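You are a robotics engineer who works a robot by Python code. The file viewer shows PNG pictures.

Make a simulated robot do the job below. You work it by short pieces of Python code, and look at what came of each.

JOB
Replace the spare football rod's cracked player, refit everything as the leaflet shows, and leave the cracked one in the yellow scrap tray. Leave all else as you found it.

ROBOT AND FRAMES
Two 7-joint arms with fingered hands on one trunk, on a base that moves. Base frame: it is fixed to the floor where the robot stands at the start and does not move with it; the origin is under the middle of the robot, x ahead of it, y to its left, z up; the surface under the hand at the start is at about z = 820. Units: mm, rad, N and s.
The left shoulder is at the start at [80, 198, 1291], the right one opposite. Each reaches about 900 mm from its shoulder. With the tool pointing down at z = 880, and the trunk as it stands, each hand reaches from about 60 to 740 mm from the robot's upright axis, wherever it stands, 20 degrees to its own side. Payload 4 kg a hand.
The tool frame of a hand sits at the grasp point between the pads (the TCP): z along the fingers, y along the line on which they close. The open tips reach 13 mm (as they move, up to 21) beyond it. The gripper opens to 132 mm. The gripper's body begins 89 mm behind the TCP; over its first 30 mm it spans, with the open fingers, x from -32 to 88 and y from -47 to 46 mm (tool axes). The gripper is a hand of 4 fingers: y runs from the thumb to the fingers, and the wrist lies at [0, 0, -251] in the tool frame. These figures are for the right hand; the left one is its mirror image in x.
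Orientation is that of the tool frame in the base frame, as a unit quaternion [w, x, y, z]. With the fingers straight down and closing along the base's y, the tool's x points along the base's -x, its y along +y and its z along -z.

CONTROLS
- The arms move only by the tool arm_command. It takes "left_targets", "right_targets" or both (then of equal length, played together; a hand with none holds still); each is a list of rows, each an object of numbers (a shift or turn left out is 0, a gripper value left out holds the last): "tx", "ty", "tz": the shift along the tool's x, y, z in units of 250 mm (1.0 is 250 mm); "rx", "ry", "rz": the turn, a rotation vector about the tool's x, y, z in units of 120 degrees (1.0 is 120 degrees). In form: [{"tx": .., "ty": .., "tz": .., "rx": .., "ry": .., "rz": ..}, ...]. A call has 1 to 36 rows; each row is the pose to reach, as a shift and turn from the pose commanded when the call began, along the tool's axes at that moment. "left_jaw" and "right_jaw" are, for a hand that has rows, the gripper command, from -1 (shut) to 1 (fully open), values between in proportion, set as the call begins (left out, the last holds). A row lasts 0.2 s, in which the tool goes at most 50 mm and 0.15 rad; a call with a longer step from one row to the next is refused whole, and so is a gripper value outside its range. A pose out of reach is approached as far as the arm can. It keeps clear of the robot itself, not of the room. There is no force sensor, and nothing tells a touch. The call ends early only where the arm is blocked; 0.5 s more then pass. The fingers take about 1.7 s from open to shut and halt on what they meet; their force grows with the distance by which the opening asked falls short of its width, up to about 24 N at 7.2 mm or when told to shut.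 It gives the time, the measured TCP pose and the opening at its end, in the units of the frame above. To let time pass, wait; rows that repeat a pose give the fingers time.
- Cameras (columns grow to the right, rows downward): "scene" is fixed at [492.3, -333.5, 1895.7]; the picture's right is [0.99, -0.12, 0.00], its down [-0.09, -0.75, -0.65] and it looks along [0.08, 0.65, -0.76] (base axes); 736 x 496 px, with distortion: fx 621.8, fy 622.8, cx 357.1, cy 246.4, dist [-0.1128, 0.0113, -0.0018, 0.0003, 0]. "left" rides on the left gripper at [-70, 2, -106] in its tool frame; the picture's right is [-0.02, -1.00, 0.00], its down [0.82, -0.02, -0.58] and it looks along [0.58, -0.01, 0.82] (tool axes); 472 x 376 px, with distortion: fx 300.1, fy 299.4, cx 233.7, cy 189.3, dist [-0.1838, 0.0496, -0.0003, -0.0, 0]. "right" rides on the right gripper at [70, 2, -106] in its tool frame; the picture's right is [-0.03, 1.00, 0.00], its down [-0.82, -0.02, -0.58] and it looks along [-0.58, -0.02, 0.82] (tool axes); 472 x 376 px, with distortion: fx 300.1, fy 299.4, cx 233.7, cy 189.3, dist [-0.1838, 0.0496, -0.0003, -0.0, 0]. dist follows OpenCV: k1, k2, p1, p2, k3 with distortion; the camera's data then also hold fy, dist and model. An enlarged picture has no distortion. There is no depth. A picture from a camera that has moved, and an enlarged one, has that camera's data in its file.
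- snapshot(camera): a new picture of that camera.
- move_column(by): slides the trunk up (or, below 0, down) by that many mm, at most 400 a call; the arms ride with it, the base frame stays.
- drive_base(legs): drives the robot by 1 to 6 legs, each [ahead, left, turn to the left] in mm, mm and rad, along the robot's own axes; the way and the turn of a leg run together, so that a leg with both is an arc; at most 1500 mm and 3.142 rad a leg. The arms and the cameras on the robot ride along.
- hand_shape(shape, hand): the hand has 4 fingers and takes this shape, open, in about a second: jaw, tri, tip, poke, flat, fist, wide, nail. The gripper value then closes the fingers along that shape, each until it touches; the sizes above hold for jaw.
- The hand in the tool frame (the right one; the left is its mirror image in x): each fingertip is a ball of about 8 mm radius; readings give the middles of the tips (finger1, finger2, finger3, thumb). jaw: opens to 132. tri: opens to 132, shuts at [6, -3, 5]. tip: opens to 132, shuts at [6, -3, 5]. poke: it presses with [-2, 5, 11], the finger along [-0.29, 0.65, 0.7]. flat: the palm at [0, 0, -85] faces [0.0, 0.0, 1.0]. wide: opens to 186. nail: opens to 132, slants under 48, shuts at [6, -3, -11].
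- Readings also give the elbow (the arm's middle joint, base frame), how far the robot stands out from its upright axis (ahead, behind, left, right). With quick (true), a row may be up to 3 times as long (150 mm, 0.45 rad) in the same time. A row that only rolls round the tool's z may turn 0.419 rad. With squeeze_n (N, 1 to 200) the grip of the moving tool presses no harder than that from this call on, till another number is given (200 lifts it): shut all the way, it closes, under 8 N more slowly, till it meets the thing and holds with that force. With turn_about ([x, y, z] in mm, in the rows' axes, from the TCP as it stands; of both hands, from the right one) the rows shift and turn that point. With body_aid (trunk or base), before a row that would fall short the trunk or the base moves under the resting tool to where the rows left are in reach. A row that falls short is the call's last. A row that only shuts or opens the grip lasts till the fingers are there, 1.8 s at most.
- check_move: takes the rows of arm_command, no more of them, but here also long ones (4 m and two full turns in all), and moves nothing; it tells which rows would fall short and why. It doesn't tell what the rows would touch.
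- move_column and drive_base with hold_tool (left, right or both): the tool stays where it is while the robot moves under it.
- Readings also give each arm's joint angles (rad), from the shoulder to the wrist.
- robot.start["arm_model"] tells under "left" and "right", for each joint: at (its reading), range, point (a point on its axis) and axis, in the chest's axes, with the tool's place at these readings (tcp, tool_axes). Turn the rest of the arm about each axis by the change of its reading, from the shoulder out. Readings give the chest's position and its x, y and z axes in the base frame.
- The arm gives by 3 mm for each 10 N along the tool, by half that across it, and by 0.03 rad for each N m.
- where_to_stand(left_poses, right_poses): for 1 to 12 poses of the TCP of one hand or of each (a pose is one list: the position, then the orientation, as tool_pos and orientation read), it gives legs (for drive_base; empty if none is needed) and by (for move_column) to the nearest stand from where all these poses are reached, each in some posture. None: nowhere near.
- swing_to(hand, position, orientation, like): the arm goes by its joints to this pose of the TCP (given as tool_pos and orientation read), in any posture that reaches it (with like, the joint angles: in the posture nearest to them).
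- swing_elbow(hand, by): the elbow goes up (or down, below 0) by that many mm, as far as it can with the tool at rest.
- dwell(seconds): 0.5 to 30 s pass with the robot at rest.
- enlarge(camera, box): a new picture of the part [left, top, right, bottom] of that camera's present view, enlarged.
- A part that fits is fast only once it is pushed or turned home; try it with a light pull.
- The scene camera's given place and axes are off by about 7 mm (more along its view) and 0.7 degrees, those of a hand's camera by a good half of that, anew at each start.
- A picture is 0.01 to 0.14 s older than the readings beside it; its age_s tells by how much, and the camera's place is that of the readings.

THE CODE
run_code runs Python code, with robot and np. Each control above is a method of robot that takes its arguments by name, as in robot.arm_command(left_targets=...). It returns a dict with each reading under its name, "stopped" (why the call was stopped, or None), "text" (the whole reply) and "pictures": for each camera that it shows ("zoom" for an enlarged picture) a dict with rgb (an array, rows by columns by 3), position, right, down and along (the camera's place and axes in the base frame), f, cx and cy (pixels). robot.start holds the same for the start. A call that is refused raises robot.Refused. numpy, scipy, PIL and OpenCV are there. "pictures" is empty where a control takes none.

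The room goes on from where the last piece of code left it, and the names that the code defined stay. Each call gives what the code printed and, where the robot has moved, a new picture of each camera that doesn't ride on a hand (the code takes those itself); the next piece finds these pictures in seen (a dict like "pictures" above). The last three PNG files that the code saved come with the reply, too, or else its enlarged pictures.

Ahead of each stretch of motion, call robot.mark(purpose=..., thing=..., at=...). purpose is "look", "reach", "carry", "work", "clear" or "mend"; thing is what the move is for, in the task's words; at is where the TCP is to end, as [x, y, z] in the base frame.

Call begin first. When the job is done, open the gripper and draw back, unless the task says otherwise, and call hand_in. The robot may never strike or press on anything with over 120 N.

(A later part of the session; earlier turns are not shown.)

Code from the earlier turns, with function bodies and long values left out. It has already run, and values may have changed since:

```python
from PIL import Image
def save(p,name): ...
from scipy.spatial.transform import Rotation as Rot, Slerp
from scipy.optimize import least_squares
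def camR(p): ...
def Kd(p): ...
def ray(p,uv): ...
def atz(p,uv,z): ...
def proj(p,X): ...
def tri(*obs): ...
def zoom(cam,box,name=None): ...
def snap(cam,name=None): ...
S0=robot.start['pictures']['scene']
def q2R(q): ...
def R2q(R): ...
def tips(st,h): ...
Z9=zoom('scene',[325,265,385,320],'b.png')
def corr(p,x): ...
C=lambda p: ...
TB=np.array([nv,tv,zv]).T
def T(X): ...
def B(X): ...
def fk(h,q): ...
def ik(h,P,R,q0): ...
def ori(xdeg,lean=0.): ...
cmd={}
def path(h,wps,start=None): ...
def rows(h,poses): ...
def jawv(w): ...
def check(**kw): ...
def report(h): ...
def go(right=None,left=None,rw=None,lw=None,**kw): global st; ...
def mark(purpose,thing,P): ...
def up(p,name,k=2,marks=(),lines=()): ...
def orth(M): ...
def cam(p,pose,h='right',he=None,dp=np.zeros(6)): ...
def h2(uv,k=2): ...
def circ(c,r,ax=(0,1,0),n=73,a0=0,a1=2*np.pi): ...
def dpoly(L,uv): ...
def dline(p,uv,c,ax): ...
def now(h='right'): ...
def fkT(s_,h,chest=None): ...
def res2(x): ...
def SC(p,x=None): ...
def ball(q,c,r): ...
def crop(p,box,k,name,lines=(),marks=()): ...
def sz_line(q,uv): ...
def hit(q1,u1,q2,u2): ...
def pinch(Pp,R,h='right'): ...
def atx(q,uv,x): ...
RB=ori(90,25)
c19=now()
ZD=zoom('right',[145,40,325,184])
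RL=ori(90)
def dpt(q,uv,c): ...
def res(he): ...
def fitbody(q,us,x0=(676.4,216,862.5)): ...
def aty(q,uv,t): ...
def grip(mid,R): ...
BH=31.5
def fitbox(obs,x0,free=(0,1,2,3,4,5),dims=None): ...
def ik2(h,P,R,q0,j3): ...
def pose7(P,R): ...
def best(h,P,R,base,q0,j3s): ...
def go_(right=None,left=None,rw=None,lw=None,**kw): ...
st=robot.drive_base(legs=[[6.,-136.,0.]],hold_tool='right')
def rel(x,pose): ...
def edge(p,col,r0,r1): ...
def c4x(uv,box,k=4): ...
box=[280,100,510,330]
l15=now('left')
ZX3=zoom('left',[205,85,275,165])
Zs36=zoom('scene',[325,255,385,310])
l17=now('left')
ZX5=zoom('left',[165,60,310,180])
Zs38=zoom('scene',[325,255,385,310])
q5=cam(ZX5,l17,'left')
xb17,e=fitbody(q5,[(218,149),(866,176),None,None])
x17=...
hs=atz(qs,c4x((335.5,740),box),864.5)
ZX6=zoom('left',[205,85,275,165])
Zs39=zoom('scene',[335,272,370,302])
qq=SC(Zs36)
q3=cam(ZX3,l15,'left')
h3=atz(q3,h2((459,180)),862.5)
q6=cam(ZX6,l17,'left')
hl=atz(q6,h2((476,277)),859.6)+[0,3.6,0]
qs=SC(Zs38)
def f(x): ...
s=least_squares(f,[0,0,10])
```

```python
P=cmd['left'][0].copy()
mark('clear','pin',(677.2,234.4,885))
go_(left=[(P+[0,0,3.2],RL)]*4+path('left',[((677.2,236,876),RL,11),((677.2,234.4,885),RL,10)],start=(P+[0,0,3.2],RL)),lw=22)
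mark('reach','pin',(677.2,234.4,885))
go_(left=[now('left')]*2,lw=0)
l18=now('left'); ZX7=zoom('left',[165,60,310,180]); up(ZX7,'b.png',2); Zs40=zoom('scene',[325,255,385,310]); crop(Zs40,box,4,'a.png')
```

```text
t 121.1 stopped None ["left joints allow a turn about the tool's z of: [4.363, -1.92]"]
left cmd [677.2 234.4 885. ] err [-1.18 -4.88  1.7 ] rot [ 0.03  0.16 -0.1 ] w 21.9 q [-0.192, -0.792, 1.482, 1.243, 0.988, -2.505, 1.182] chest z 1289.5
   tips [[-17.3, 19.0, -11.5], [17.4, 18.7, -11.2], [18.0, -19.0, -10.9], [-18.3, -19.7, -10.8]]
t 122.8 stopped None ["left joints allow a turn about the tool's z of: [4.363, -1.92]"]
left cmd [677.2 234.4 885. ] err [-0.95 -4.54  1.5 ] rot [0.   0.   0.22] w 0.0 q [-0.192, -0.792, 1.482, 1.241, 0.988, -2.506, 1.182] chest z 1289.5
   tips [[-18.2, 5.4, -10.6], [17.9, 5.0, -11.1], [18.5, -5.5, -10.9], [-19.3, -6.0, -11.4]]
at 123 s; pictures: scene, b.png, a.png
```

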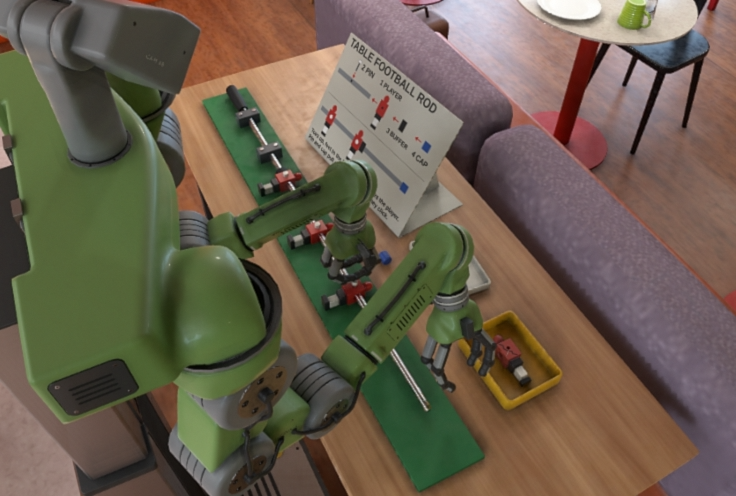

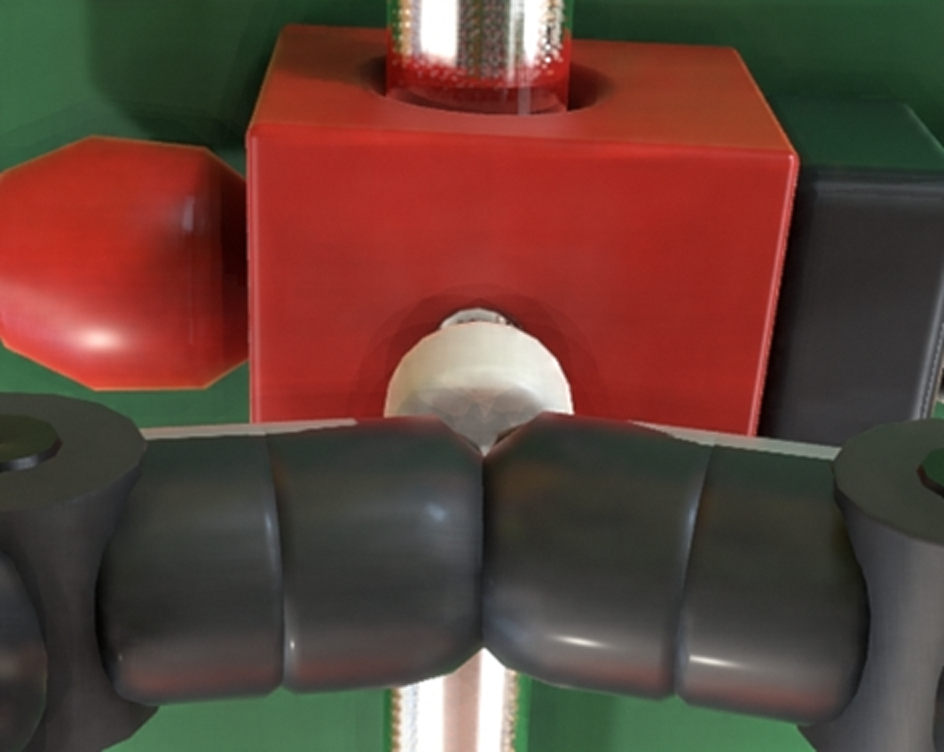

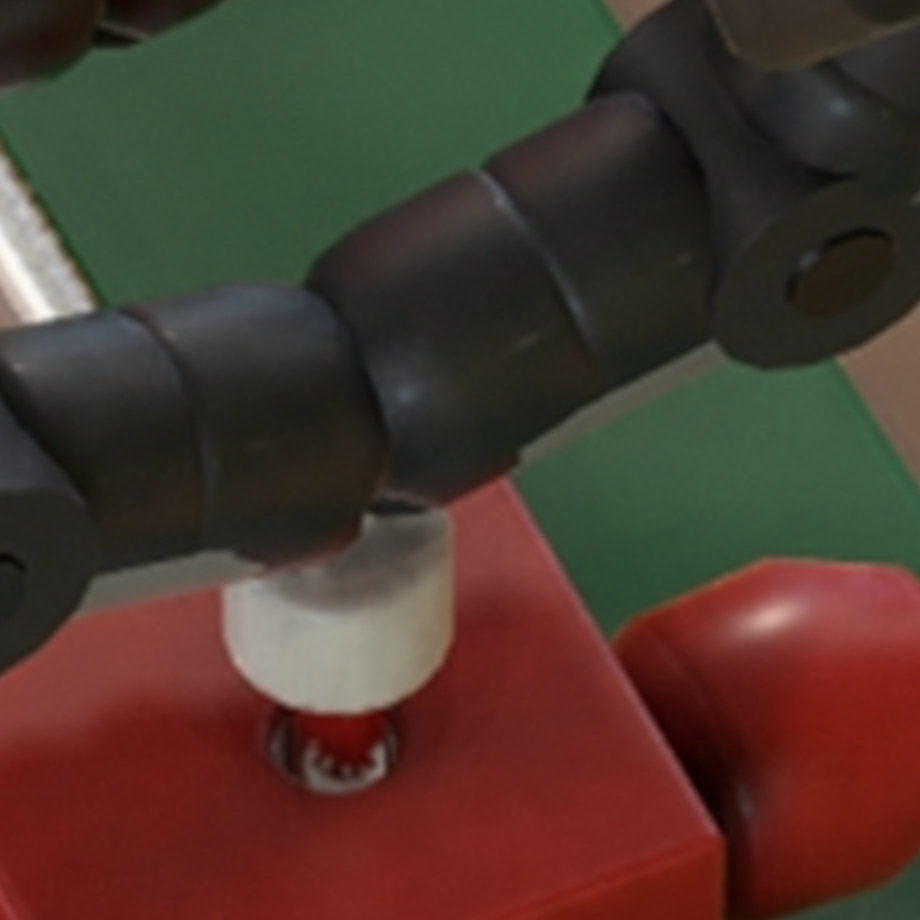

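```python
P=cmd['left'][0].copy(); Pe=P+[0,0,-18]
mark('work','pin',Pe)
go_(left=path('left',[(Pe,RL,3)]))
l19=now('left'); ZX8=zoom('left',[165,60,310,180]); up(ZX8,'b.png',2); Zs41=zoom('scene',[325,255,385,310]); crop(Zs41,box,4,'a.png')
```

```text
t 124.3 stopped None ["left joints allow a turn about the tool's z of: [4.363, -1.92]"]
left cmd [677.2 234.4 867. ] err [-1.17 -4.56  4.9 ] rot [-0.25 -0.04  0.06] w 0.0 q [-0.19, -0.773, 1.421, 1.258, 0.948, -2.449, 1.138] chest z 1289.5
   tips [[-17.9, 3.8, -11.9], [17.9, 5.0, -11.1], [18.5, -5.5, -10.9], [-17.5, -4.6, -12.3]]
at 124 s; pictures: scene, b.png, a.png
```

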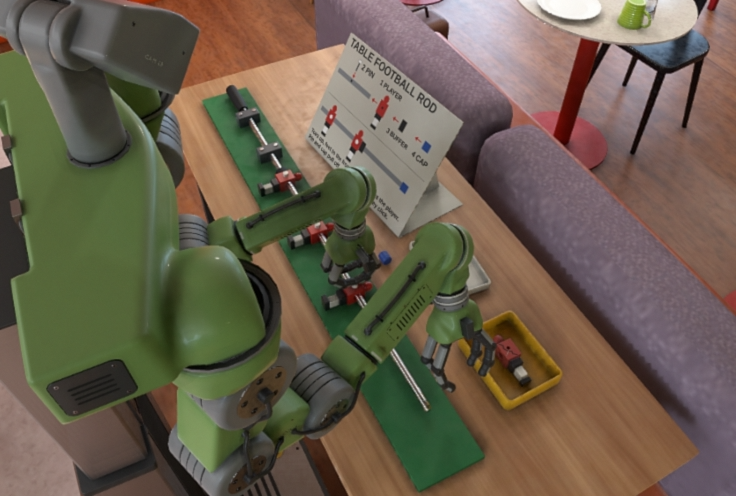

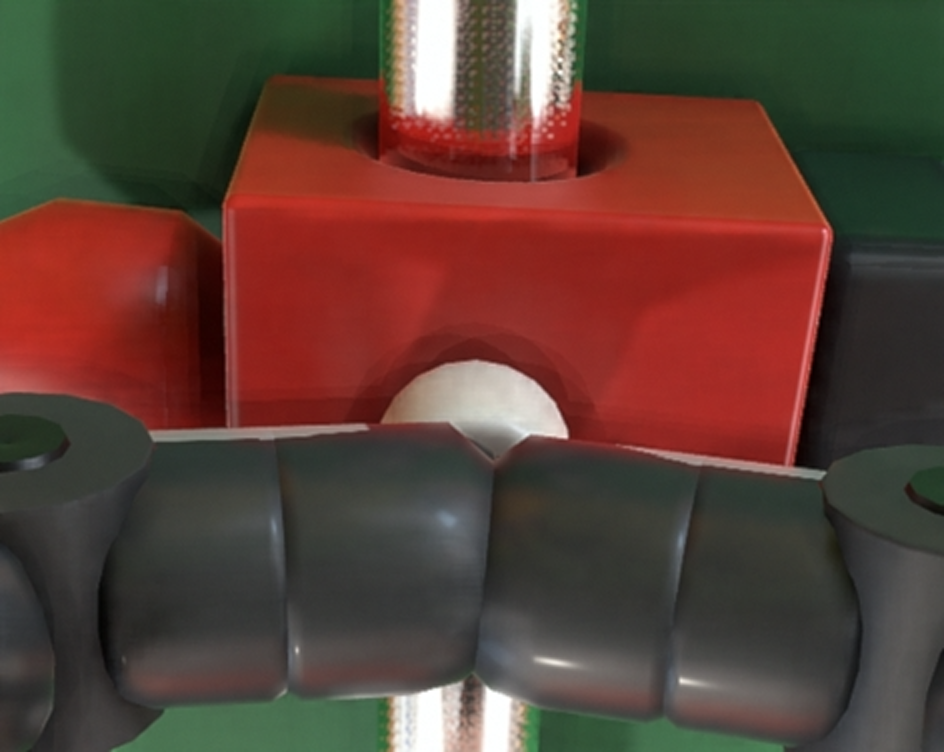

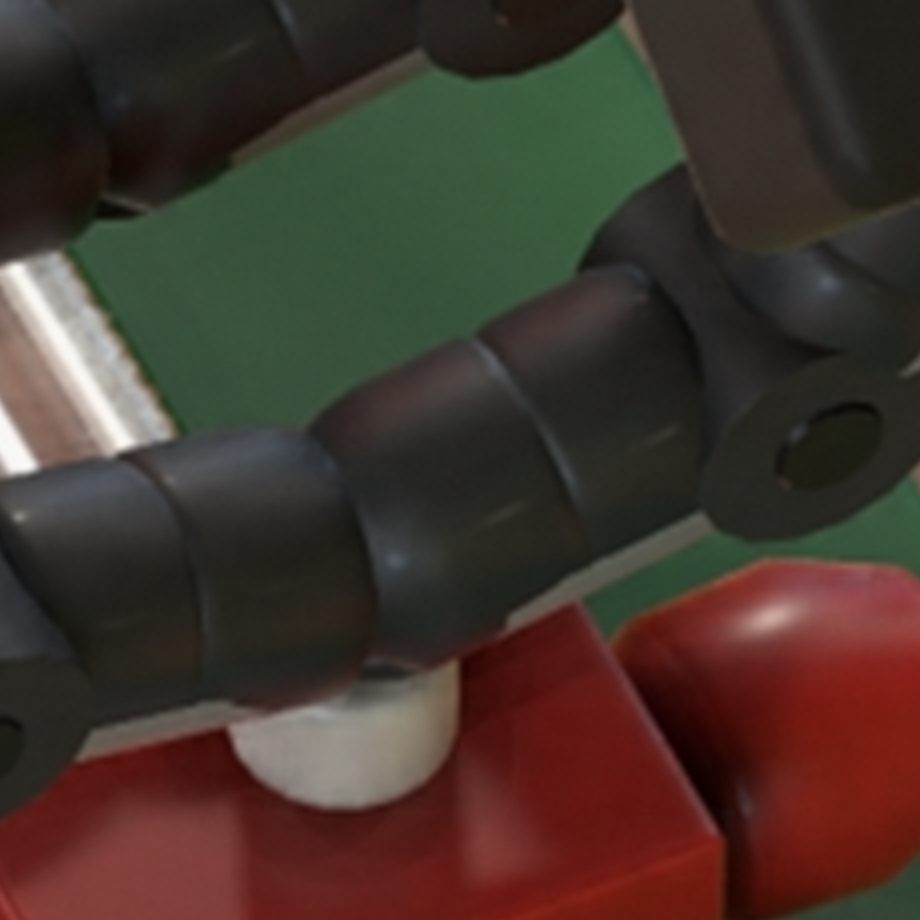

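```python
P=cmd['left'][0].copy(); Pe=P+[0,0,-5.5]
mark('work','pin',Pe)
go_(left=path('left',[(Pe,RL,2)]))
l20=now('left'); Zs42=zoom('scene',[325,255,385,310]); crop(Zs42,box,4,'a.png')
```

```text
t 125.0 stopped None ["left joints allow a turn about the tool's z of: [4.363, -1.92]"]
left cmd [677.2 234.4 861.5] err [-1.81 -3.69  7.9 ] rot [-0.38 -0.26  0.16] w 0.0 q [-0.187, -0.77, 1.408, 1.264, 0.939, -2.435, 1.126] chest z 1289.3
   tips [[-17.9, 3.8, -11.9], [17.9, 5.0, -11.1], [18.5, -5.5, -10.9], [-17.5, -4.6, -12.3]]
at 125 s; pictures: scene, a.png
```

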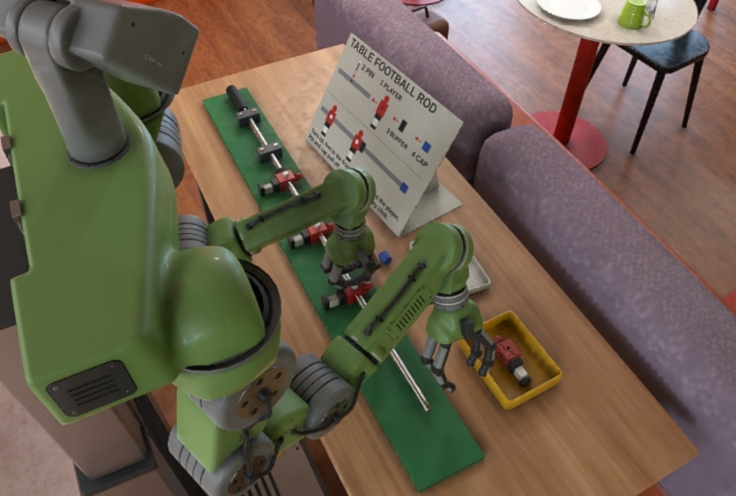

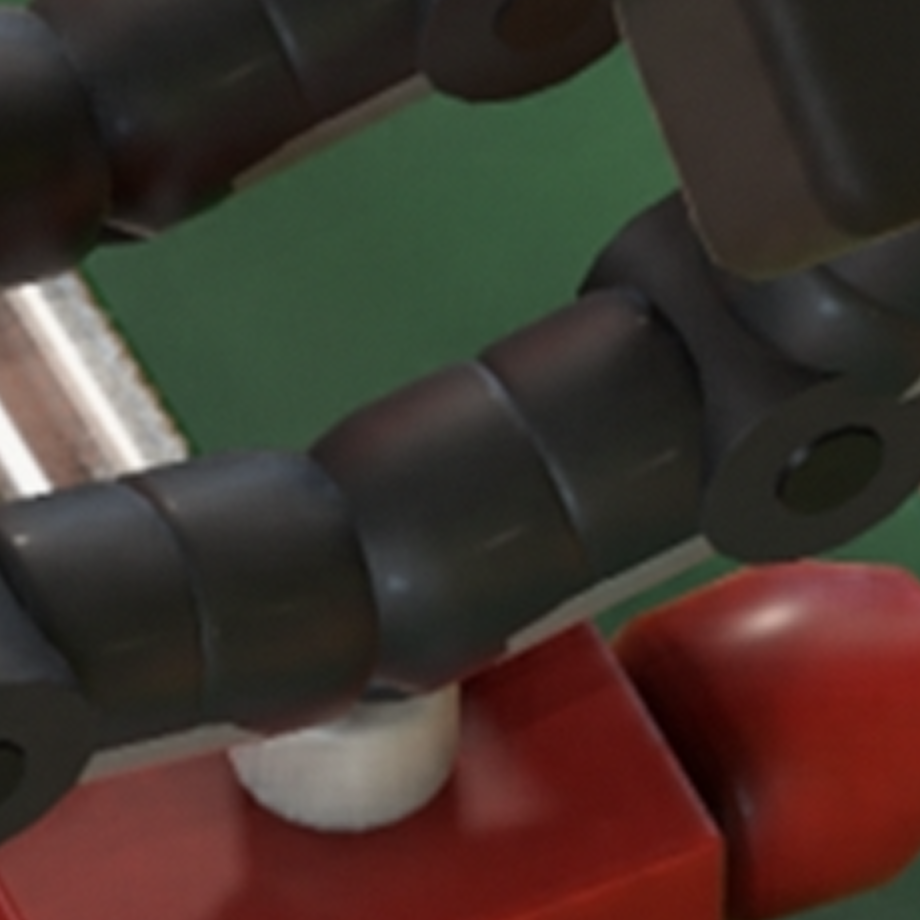

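```python
Pk=np.array([735,510,945.])
mark('clear','pin',(677.2,240,900))
go_(left=path('left',[((677.2,234.4,880),RL,10),((677.2,240,900),RL,21)]),lw=30)
Zs43=zoom('scene',[325,265,385,320]); crop(Zs43,[280,100,560,300],3,'a.png'); crop(Z9,[280,100,560,300],3,'b.png')
```

```text
t 126.1 stopped None ["left joints allow a turn about the tool's z of: [4.363, -1.745]"]
left cmd [677.2 240.  900. ] err [-1.2  -3.33  2.  ] rot [0.   0.   0.06] w 27.4 q [-0.175, -0.827, 1.557, 1.22, 1.018, -2.543, 1.196] chest z 1289.2
   tips [[-18.4, 22.6, -11.4], [18.4, 21.7, -11.3], [17.4, -21.3, -11.2], [-18.7, -24.2, -9.8]]
at 126 s; pictures: scene, a.png, b.png
```

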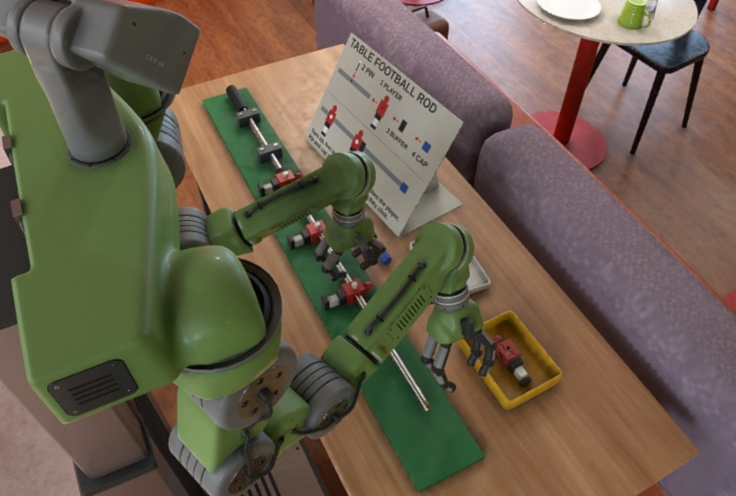

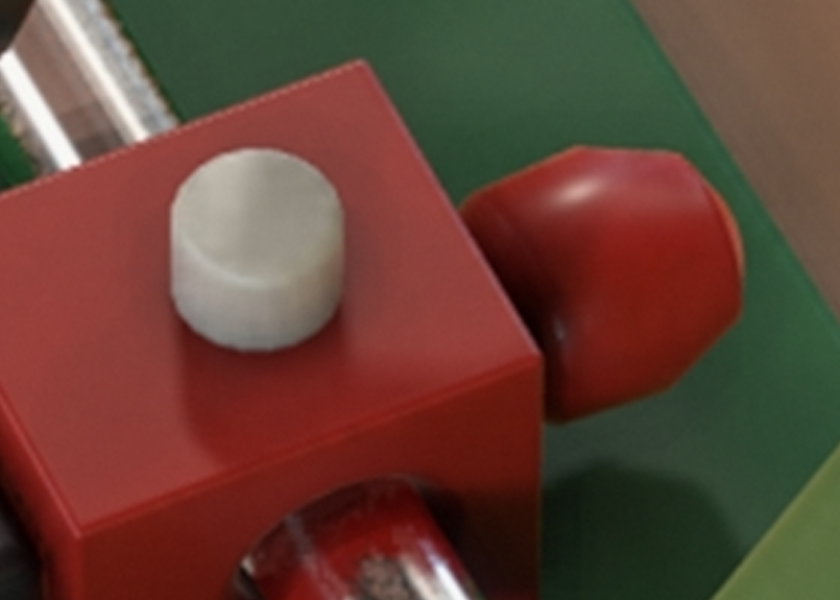

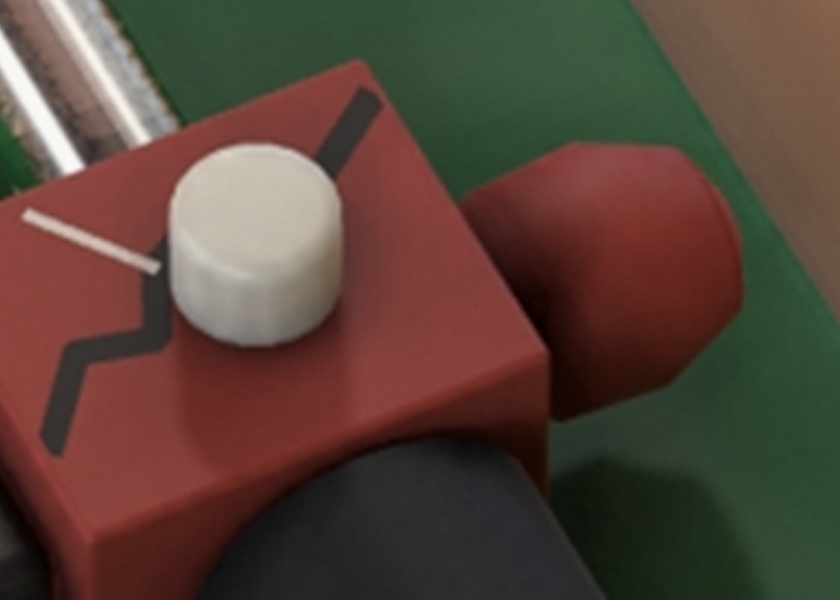

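```python
pl=path('left',[((690,300,930),RL,35),(Pk,RL,40)])
Pb2=c19[0].copy()
pr=[now()]*3+path('right',[(Pb2+[0,-25,50],RB,32),(Pb2+[0,3,28],RB,20),(Pb2+[0,0,7],RB,11),(Pb2,RB,7)])
n=max(len(pr),len(pl)); pr+=[pr[-1]]*(n-len(pr)); pl+=[pl[-1]]*(n-len(pl)); check(right=pr,left=pl)
mark('reach','buffer',Pb2)
go_(right=pr,left=pl,rw=42,lw=132)
c35=now(); ZD2=zoom('right',[145,40,325,184]); a=up(ZD2,None,2); b=up(ZD,None,2); Image.fromarray((a*0.5+b*0.5).astype(np.uint8)).save('a.png'); Image.fromarray(a).save('b.png')
```

```text
every row is in reach
left fingertips at the last pose, as now bent (base frame): [[540.0, 721.0, 957.0], [526.0, 754.0, 957.0], [485.0, 739.0, 957.0], [496.0, 703.0, 956.0]]
right fingertips at the last pose, as now bent (base frame): [[701.0, 419.0, 836.0], [713.0, 389.0, 851.0], [653.0, 366.0, 851.0], [642.0, 397.0, 836.0]]
t 127.7 stopped stopped in row 5 (right hand): the arm was blocked; the commanded pose is now the measured one ["left joints allow a turn about the tool's z of: [4.014, -1.92]", "right joints allow a turn about the tool's z of: [0.873, -5.411]", 'stopped in row 5 (right hand): the arm was blocked; the commanded pose is now the measured one']
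right cmd [772.   136.   847.54] err [ -22.49 -197.23   56.86] rot [-0.05  0.07  0.29] w 42.4 q [-0.377, -0.276, 1.216, 1.002, 1.361, 2.882, 2.0] chest z 1286.8
   tips [[18.3, 29.2, 4.6], [-18.2, 27.6, 3.6], [-17.6, -29.4, 4.1], [18.4, -29.2, 4.5]]
left cmd [735. 510. 945.] err [ -35.87 -169.29   -9.9 ] rot [-0.13  0.19 -0.19] w 126.6 q [0.15, -0.737, 1.656, 1.093, 1.159, -2.705, 1.002] chest z 1286.8
   tips [[-18.6, 73.9, 4.1], [18.1, 73.3, 4.9], [18.0, -73.9, 4.9], [-18.8, -72.5, 6.4]]
RESET right [749.51 -61.23 904.4 ]
RESET left [699.13 340.71 935.1 ]
at 128 s; pictures: scene, a.png, b.png
```

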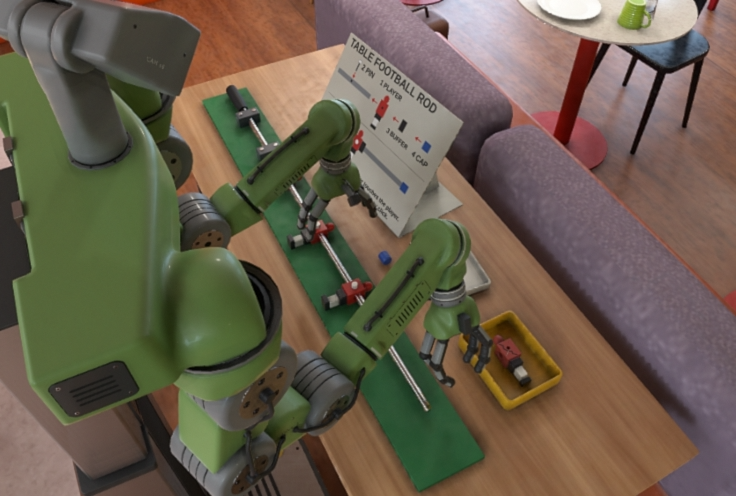

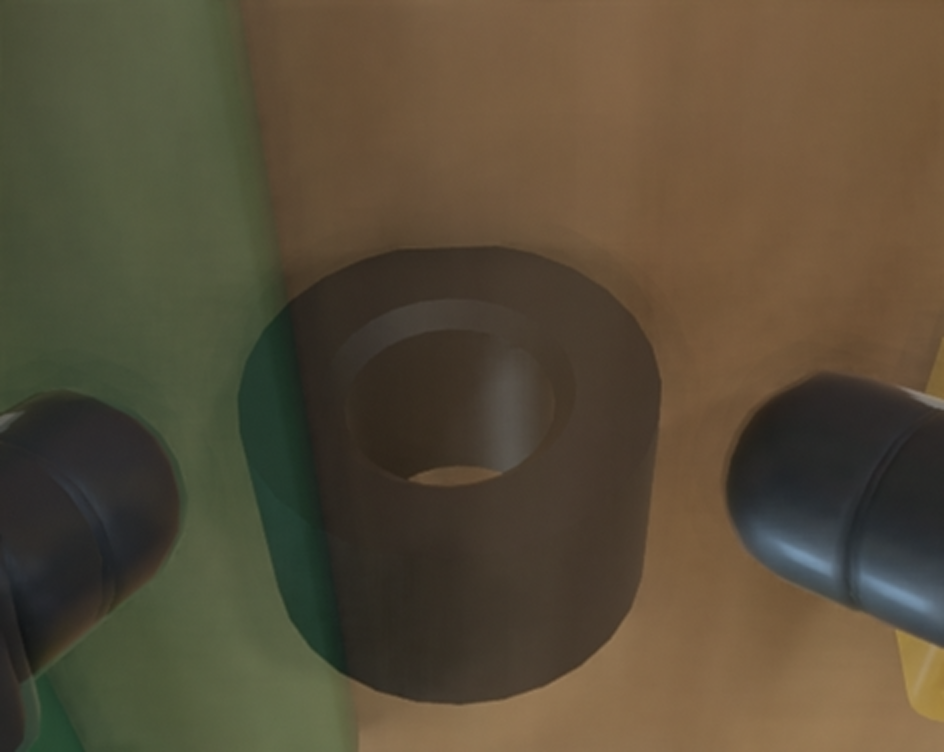

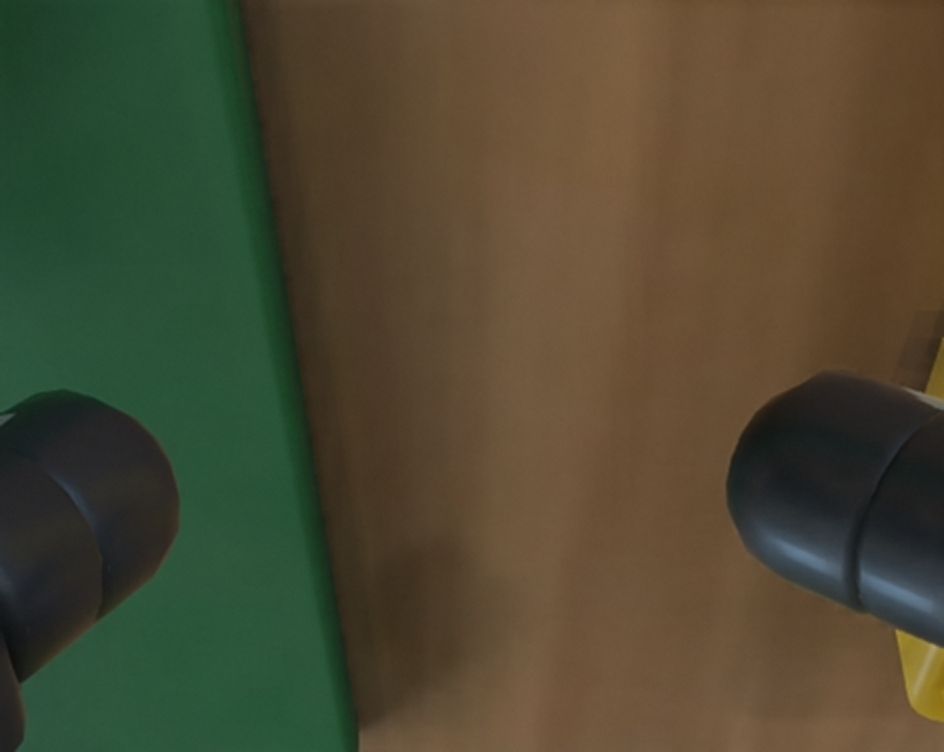

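```python
print(T(st['chest position']),st['right_elbow'])
qn=np.array(st['right_joint angles'])
for zt_ in (1287,1337,1367):
    base=np.array([288,94,zt_]); print(zt_)
    for nm,P,R in (('here',(750,-61,904),RB),('over buf',(772,111,897),RB),('buf',(772,136,847),RB),('carry',(700,-100,895),RB),('end',(678,-125,861),RB),('player',(678,175,861),RB),('cap',(782,257,834),ori(90)),('overcap',(782,230,890),ori(90)),('carrycap',(700,-100,885),ori(90)),('capend',(678,-134,852),ori(90))):
        o=[]
        for j3 in (0.5,0.9,1.2):
            q,e=ik2('right',np.array(P)-base,R,qn-np.array([0,0,0,0,-.3,.4,0]),j3); o.append('%s e%.0f'%(q[[0,1,2,4,5,6]].round(2),e))
        print('  ',nm,*o)
```

```text
[ 289.75   93.27 1286.8 ] [465.8, 104.7, 1054.7]
1287
   here [-0.37 -0.24  1.17  1.39  2.85  2.03] e3 [-0.37 -0.25  1.19  1.39  2.85  2.03] e1 [-0.37 -0.25  1.2   1.39  2.85  2.03] e0
   over buf [-0.67  0.29  0.83  1.47  2.85  2.38] e2 [-0.67  0.27  0.9   1.53  2.79  2.45] e0 [-0.67  0.25  1.2   1.84  2.44  2.8 ] e0
   buf [-0.71  0.44  0.5   1.69  2.64  2.65] e0 [-0.71  0.36  0.9   1.94  2.33  2.94] e0 [-0.71  0.36  0.97  1.98  2.27  2.99] e1
   carry [-0.32 -0.5   1.2   1.38  2.85  1.97] e4 [-0.32 -0.5   1.22  1.38  2.85  1.97] e2 [-0.32 -0.51  1.24  1.38  2.85  1.97] e0
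   end [-0.27 -0.43  0.84  1.37  2.85  1.91] e2 [-0.27 -0.46  0.9   1.39  2.84  1.93] e0 [-0.27 -0.63  1.2   1.63  2.58  2.2 ] e0
   player [-0.89  0.16  0.92  1.55  2.85  2.64] e2 [-0.89  0.15  0.94  1.55  2.85  2.65] e0 [-0.89  0.12  1.2   1.85  2.53  2.97] e0
   cap [-0.71  0.68  0.03  2.31  2.29  2.99] e12 [-0.71  0.63  0.13  2.32  2.29  2.99] e14 [-0.7   0.6   0.2   2.32  2.28  2.99] e15
   overcap [-0.68  0.47  0.5   2.18  2.47  2.86] e0 [-0.68  0.37  0.84  2.32  2.28  2.99] e0 [-0.68  0.36  0.86  2.32  2.27  2.99] e2
   carrycap [-0.02 -0.48  1.09  1.85  2.85  1.87] e3 [-0.02 -0.49  1.11  1.85  2.85  1.87] e1 [-0.02 -0.54  1.2   1.94  2.76  1.95] e0
   capend [ 0.09 -0.41  0.78  1.85  2.85  1.76] e2 [ 0.09 -0.48  0.9   1.94  2.76  1.85] e0 [ 0.09 -0.65  1.2   2.15  2.51  2.06] e0
1337
   here [-0.37 -0.07  0.69  1.39  2.85  2.03] e1 [-0.37 -0.16  0.9   1.54  2.7   2.2 ] e0 [-0.37 -0.29  1.2   1.74  2.48  2.42] e0
   over buf [-0.67  0.37  0.5   1.6   2.72  2.52] e0 [-0.67  0.26  0.9   1.85  2.43  2.81] e0 [-0.67  0.27  1.11  2.    2.23  2.99] e0
   buf [-0.71  0.45  0.5   1.96  2.31  2.96] e0 [-0.71  0.42  0.59  1.99  2.27  2.99] e2 [-0.71  0.41  0.62  1.99  2.27  2.99] e4
   carry [-0.32 -0.28  0.7   1.38  2.85  1.97] e2 [-0.32 -0.38  0.9   1.52  2.71  2.12] e0 [-0.32 -0.53  1.2   1.71  2.5   2.34] e0
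   end [-0.27 -0.28  0.5   1.57  2.65  2.13] e0 [-0.27 -0.49  0.9   1.74  2.46  2.33] e0 [-0.27 -0.65  1.2   1.87  2.29  2.49] e0
   player [-0.89  0.28  0.5   1.62  2.78  2.72] e0 [-0.89  0.17  0.87  1.87  2.5   2.99] e0 [-0.89  0.16  0.89  1.87  2.5   2.99] e2
   cap [-0.68  0.7  -0.1   2.4   2.18  2.99] e37 [-0.68  0.67 -0.04  2.4   2.18  2.99] e37 [-0.68  0.65  0.    2.4   2.18  2.99] e38
   overcap [-0.68  0.49  0.36  2.32  2.27  2.99] e2 [-0.67  0.46  0.44  2.33  2.26  2.99] e5 [-0.67  0.44  0.49  2.33  2.25  2.99] e7
   carrycap [-0.02 -0.23  0.54  1.85  2.85  1.87] e0 [-0.02 -0.43  0.9   2.09  2.59  2.1 ] e0 [-0.02 -0.59  1.2   2.24  2.39  2.26] e0
   capend [ 0.09 -0.3   0.5   2.09  2.58  2.  ] e0 [ 0.09 -0.52  0.9   2.24  2.38  2.15] e0 [ 0.09 -0.69  1.2   2.36  2.21  2.27] e0
1367
   here [-0.37 -0.    0.5   1.53  2.72  2.18] e0 [-0.37 -0.18  0.9   1.72  2.5   2.4 ] e0 [-0.37 -0.29  1.2   1.87  2.32  2.58] e0
   over buf [-0.67  0.37  0.5   1.79  2.5   2.74] e0 [-0.67  0.28  0.9   1.99  2.24  2.98] e0 [-0.67  0.28  0.93  2.01  2.22  2.99] e1
   buf [-0.7   0.54  0.22  1.99  2.27  2.99] e4 [-0.7   0.5   0.3   1.99  2.26  2.99] e6 [-0.7   0.48  0.35  2.    2.25  2.99] e8
   carry [-0.32 -0.19  0.5   1.52  2.72  2.12] e0 [-0.32 -0.4   0.9   1.71  2.5   2.34] e0 [-0.32 -0.54  1.2   1.85  2.33  2.51] e0
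   end [-0.27 -0.3   0.5   1.74  2.46  2.33] e0 [-0.27 -0.5   0.9   1.87  2.29  2.49] e0 [-0.27 -0.65  1.2   1.97  2.15  2.62] e0
   player [-0.89  0.28  0.5   1.84  2.53  2.96] e0 [-0.89  0.25  0.59  1.87  2.5   2.99] e2 [-0.89  0.23  0.62  1.88  2.49  2.99] e4
   cap [-0.67  0.69 -0.13  2.46  2.1   2.99] e52 [-0.67  0.66 -0.08  2.46  2.1   2.99] e52 [-0.67  0.65 -0.04  2.46  2.09  2.99] e52
   overcap [-0.67  0.59  0.07  2.35  2.24  2.99] e10 [-0.67  0.54  0.18  2.35  2.23  2.99] e12 [-0.67  0.51  0.25  2.36  2.22  2.99] e14
   carrycap [-0.02 -0.24  0.5   2.08  2.59  2.1 ] e0 [-0.02 -0.45  0.9   2.24  2.39  2.26] e0 [-0.02 -0.6   1.2   2.35  2.22  2.37] e0
   capend [ 0.09 -0.32  0.5   2.24  2.38  2.15] e0 [ 0.09 -0.54  0.9   2.36  2.21  2.27] e0 [ 0.09 -0.69  1.2   2.45  2.06  2.36] e0
at 128 s; pictures: none, as the robot has not moved
```

```python
stb=st
mark('reach','buffer',(744,76,904))
st=robot.drive_base(legs=[[-6.,137.,0.]])
print(st['stopped'],st['robot x, y, heading'],T(st['chest position']),st['right_joint angles'])
for h in ('right','left'):
    print(h,T(stb[h+'_tool_pos']),T(st[h+'_tool_pos']),np.degrees(Rot.from_matrix(TB.T@q2R(st[h+'_orientation'])@(RB if h=='right' else RL).T).as_rotvec()))
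    cmd[h]=[(T(stb[h+'_tool_pos'])+[-6,137,0]+T(st[h+'_tool_pos']))/2,TB.T@q2R(st[h+'_orientation'])]
print(cmd['right'][0]); R36=snap('right','r.png')
```

```text
stopped in leg 1: the robot was blocked; the commanded pose is now the measured one [222.7, 224.9, 0.356] [ 287.86  135.12 1286.6 ] [-0.374, -0.274, 1.211, 1.007, 1.365, 2.878, 2.0]
right [749.51 -61.23 904.4 ] [747.67 -22.38 904.8 ] [-0.13  0.15  0.2 ]
left [699.13 340.71 935.1 ] [696.56 377.59 933.5 ] [-0.49  0.5  -0.6 ]
[745.59  26.69 904.6 ]
at 130 s; pictures: scene, r.png
```

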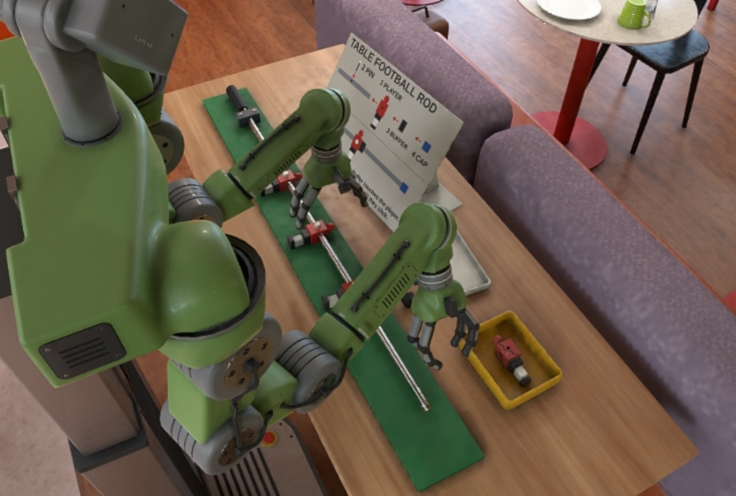

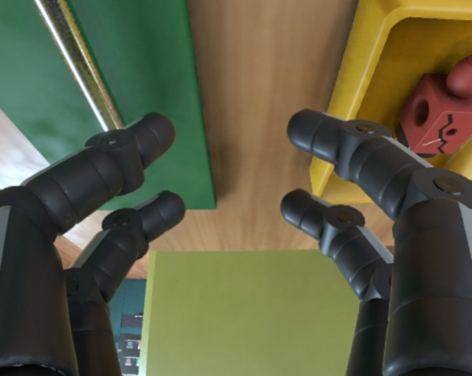

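```python
print(st['text'])
cmd['right']=[T(st['right_tool_pos']),TB.T@q2R(st['right_orientation'])]; cmd['left']=[T(st['left_tool_pos']),TB.T@q2R(st['left_orientation'])]
Sx=snap('scene'); d=np.abs(np.asarray(Sx['rgb']).astype(int)-np.asarray(S0['rgb']).astype(int)).max(2); Image.fromarray(np.clip(d*4,0,255).astype(np.uint8)).resize((1104,744)).save('a.png')
Zx=zoom('scene',[150,60,470,280],'b.png'); LLx=snap('left','l.png')
```

```text
t: 129.8
left_tool_pos: [522.3, 595.8, 933.5]
left_orientation: [0.001, 0.576, 0.818, -0.006]
left_width: 132.2
left_shape: nail
left_fingertips: [[-18.6, 73.9, 4.1], [18.1, 73.3, 4.9], [18.0, -73.9, 4.9], [-19.6, -75.1, 5.1]]
left_joint angles: [0.147, -0.735, 1.66, 1.084, 1.161, -2.707, 1.002]
left_elbow: [266.7, 457.2, 1089.1]
right_tool_pos: [709.0, 238.4, 904.8]
right_orientation: [0.178, 0.556, 0.802, -0.125]
right_width: 42.4
right_shape: tip
right_fingertips: [[18.3, 29.2, 4.6], [-18.2, 27.6, 3.6], [-17.6, -29.4, 4.1], [18.4, -29.2, 4.5]]
right_joint angles: [-0.374, -0.274, 1.211, 1.007, 1.365, 2.878, 2.0]
right_elbow: [445.9, 137.7, 1053.4]
trunk travel left (down, up): [-697.0, 143.0]
robot x, y, heading: [222.7, 224.9, 0.356]
stands out: [527.0, 275.0, 306.0, 285.0]
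chest position: [223.1, 226.6, 1286.6]
chest axes: [[0.9381, 0.3464, -0.0016], [-0.3464, 0.9381, -0.0013], [0.001, 0.0017, 1.0]]
stopped in leg 1: the robot was blocked; the commanded pose is now the measured one
at 130 s; pictures: a.png, b.png, l.png
```

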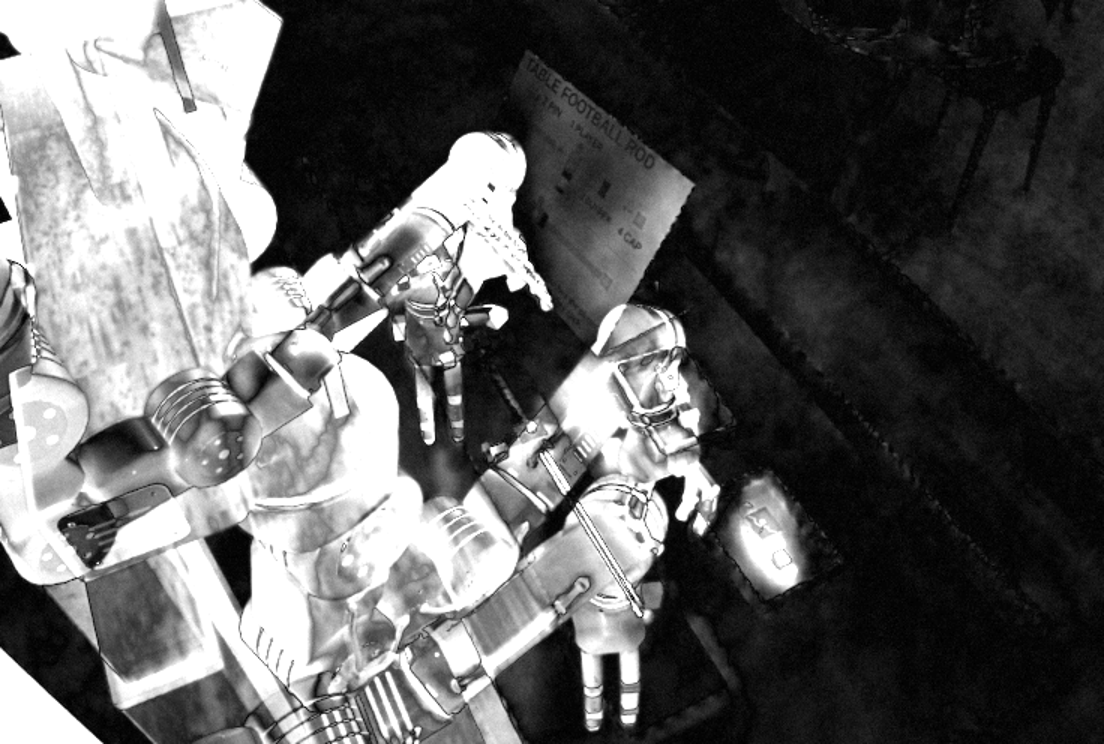

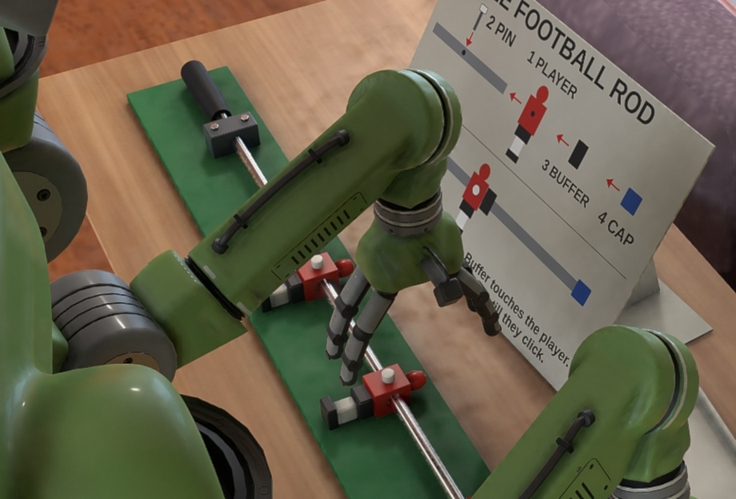

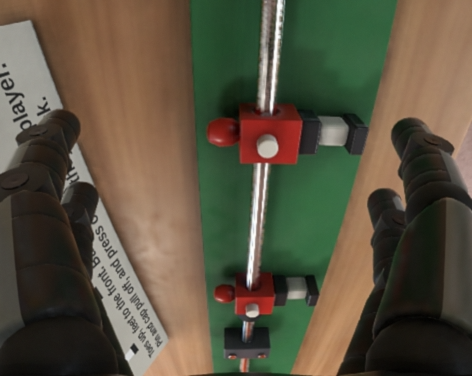

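```python
pr=path('right',[((762,-15,872),RB,9)]); pl=path('left',[((735,400,915),RL,13)])
n=max(len(pr),len(pl)); pr+=[pr[-1]]*(n-len(pr)); pl+=[pl[-1]]*(n-len(pl)); check(right=pr,left=pl)
mark('mend','buffer',(762,-15,872))
go_(right=pr,left=pl)
```

```text
every row is in reach
left fingertips at the last pose, as now bent (base frame): [[626.0, 639.0, 911.0], [613.0, 673.0, 911.0], [475.0, 621.0, 911.0], [486.0, 586.0, 910.0]]
right fingertips at the last pose, as now bent (base frame): [[742.0, 274.0, 860.0], [752.0, 243.0, 875.0], [699.0, 224.0, 875.0], [687.0, 254.0, 860.0]]
t 131.6 stopped None ["left joints allow a turn about the tool's z of: [4.014, -2.094]", "right joints allow a turn about the tool's z of: [0.873, -5.585]"]
right cmd [762. -15. 872.] err [-0.06  2.37  1.3 ] rot [-0.02  0.19  0.1 ] w 42.4 q [-0.379, -0.173, 1.052, 1.007, 1.538, 2.704, 2.196] chest z 1285.8
   tips [[18.3, 29.2, 4.6], [-18.2, 27.6, 3.6], [-17.6, -29.4, 4.1], [18.4, -29.2, 4.5]]
left cmd [735. 400. 915.] err [0.09 0.44 1.6 ] rot [ 0.16 -0.03 -0.1 ] w 132.2 q [0.185, -0.478, 1.459, 1.023, 1.122, -2.672, 0.937] chest z 1285.8
   tips [[-18.6, 73.9, 4.1], [18.1, 73.3, 4.9], [18.0, -73.9, 4.9], [-19.6, -75.1, 5.1]]
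at 132 s; pictures: scene
```

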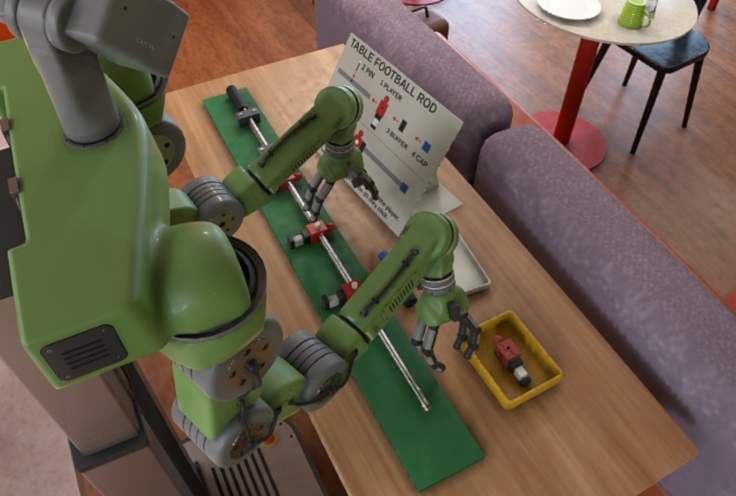

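```python
stb=st
mark('reach','buffer',(752,81,872))
st=robot.drive_base(legs=[[-10.,96.,0.]])
print(st['t'],st['stopped'],st['robot x, y, heading'],T(st['chest position']),st['right_joint angles'])
for h in ('right','left'):
    print(h,T(stb[h+'_tool_pos']),T(st[h+'_tool_pos']),np.degrees(Rot.from_matrix(TB.T@q2R(st[h+'_orientation'])@(RB if h=='right' else RL).T).as_rotvec()))
R36=snap('right','r.png')
```

```text
133.4 None [175.4, 310.8, 0.353] [ 278.26  231.97 1285.  ] [-0.38, -0.175, 1.054, 1.007, 1.538, 2.704, 2.196]
right [761.94 -12.63 873.3 ] [751.19  83.68 873.1 ] [-0.13  0.15  0.2 ]
left [735.09 400.44 916.6 ] [724.71 499.5  916.4 ] [ 0.    0.   -0.03]
at 133 s; pictures: scene, r.png
```

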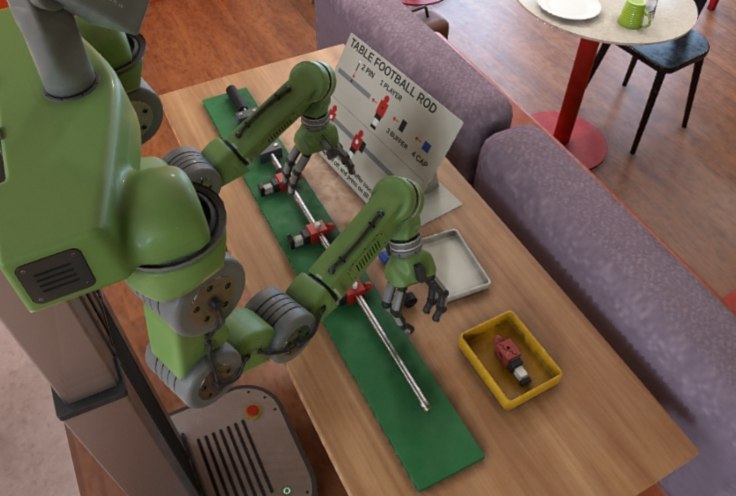

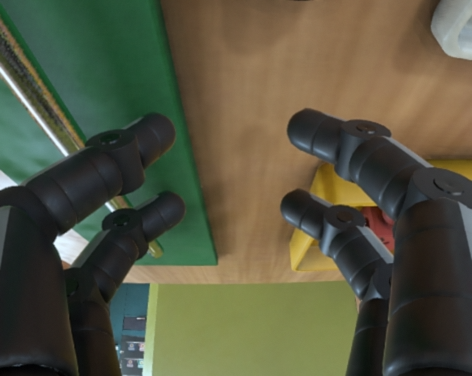

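```python
cmd['right']=[np.array([751.5,82.4,872.]),RB]; cmd['left']=[np.array([724.8,498.5,915.]),RL]
mark('reach','buffer',Pb2)
p=path('right',[((770,112,874),RB,18),((772,134,866),RB,13),(Pb2+[0,0,6],RB,13),(Pb2,RB,6)]); check(right=p)
go_(right=p)
c35=now(); ZD2=zoom('right',[145,40,325,184]); a=up(ZD2,None,2); b=up(ZD,None,2); Image.fromarray((a*0.5+b*0.5).astype(np.uint8)).save('a.png'); Image.fromarray(a).save('b.png')
```

```text
every row is in reach
right fingertips at the last pose, as now bent (base frame): [[699.0, 419.0, 836.0], [710.0, 388.0, 851.0], [656.0, 368.0, 851.0], [645.0, 399.0, 836.0]]
t 134.9 stopped None ["right joints allow a turn about the tool's z of: [0.873, -5.76]"]
right cmd [772.   136.   847.54] err [ 0.79  0.89 -0.04] rot [-0.12  0.13  0.11] w 42.4 q [-0.471, 0.054, 0.822, 0.93, 1.641, 2.613, 2.398] chest z 1287.7
   tips [[18.3, 29.2, 4.6], [-18.2, 27.6, 3.6], [-17.6, -29.4, 4.1], [18.4, -29.2, 4.5]]
at 135 s; pictures: scene, a.png, b.png
```

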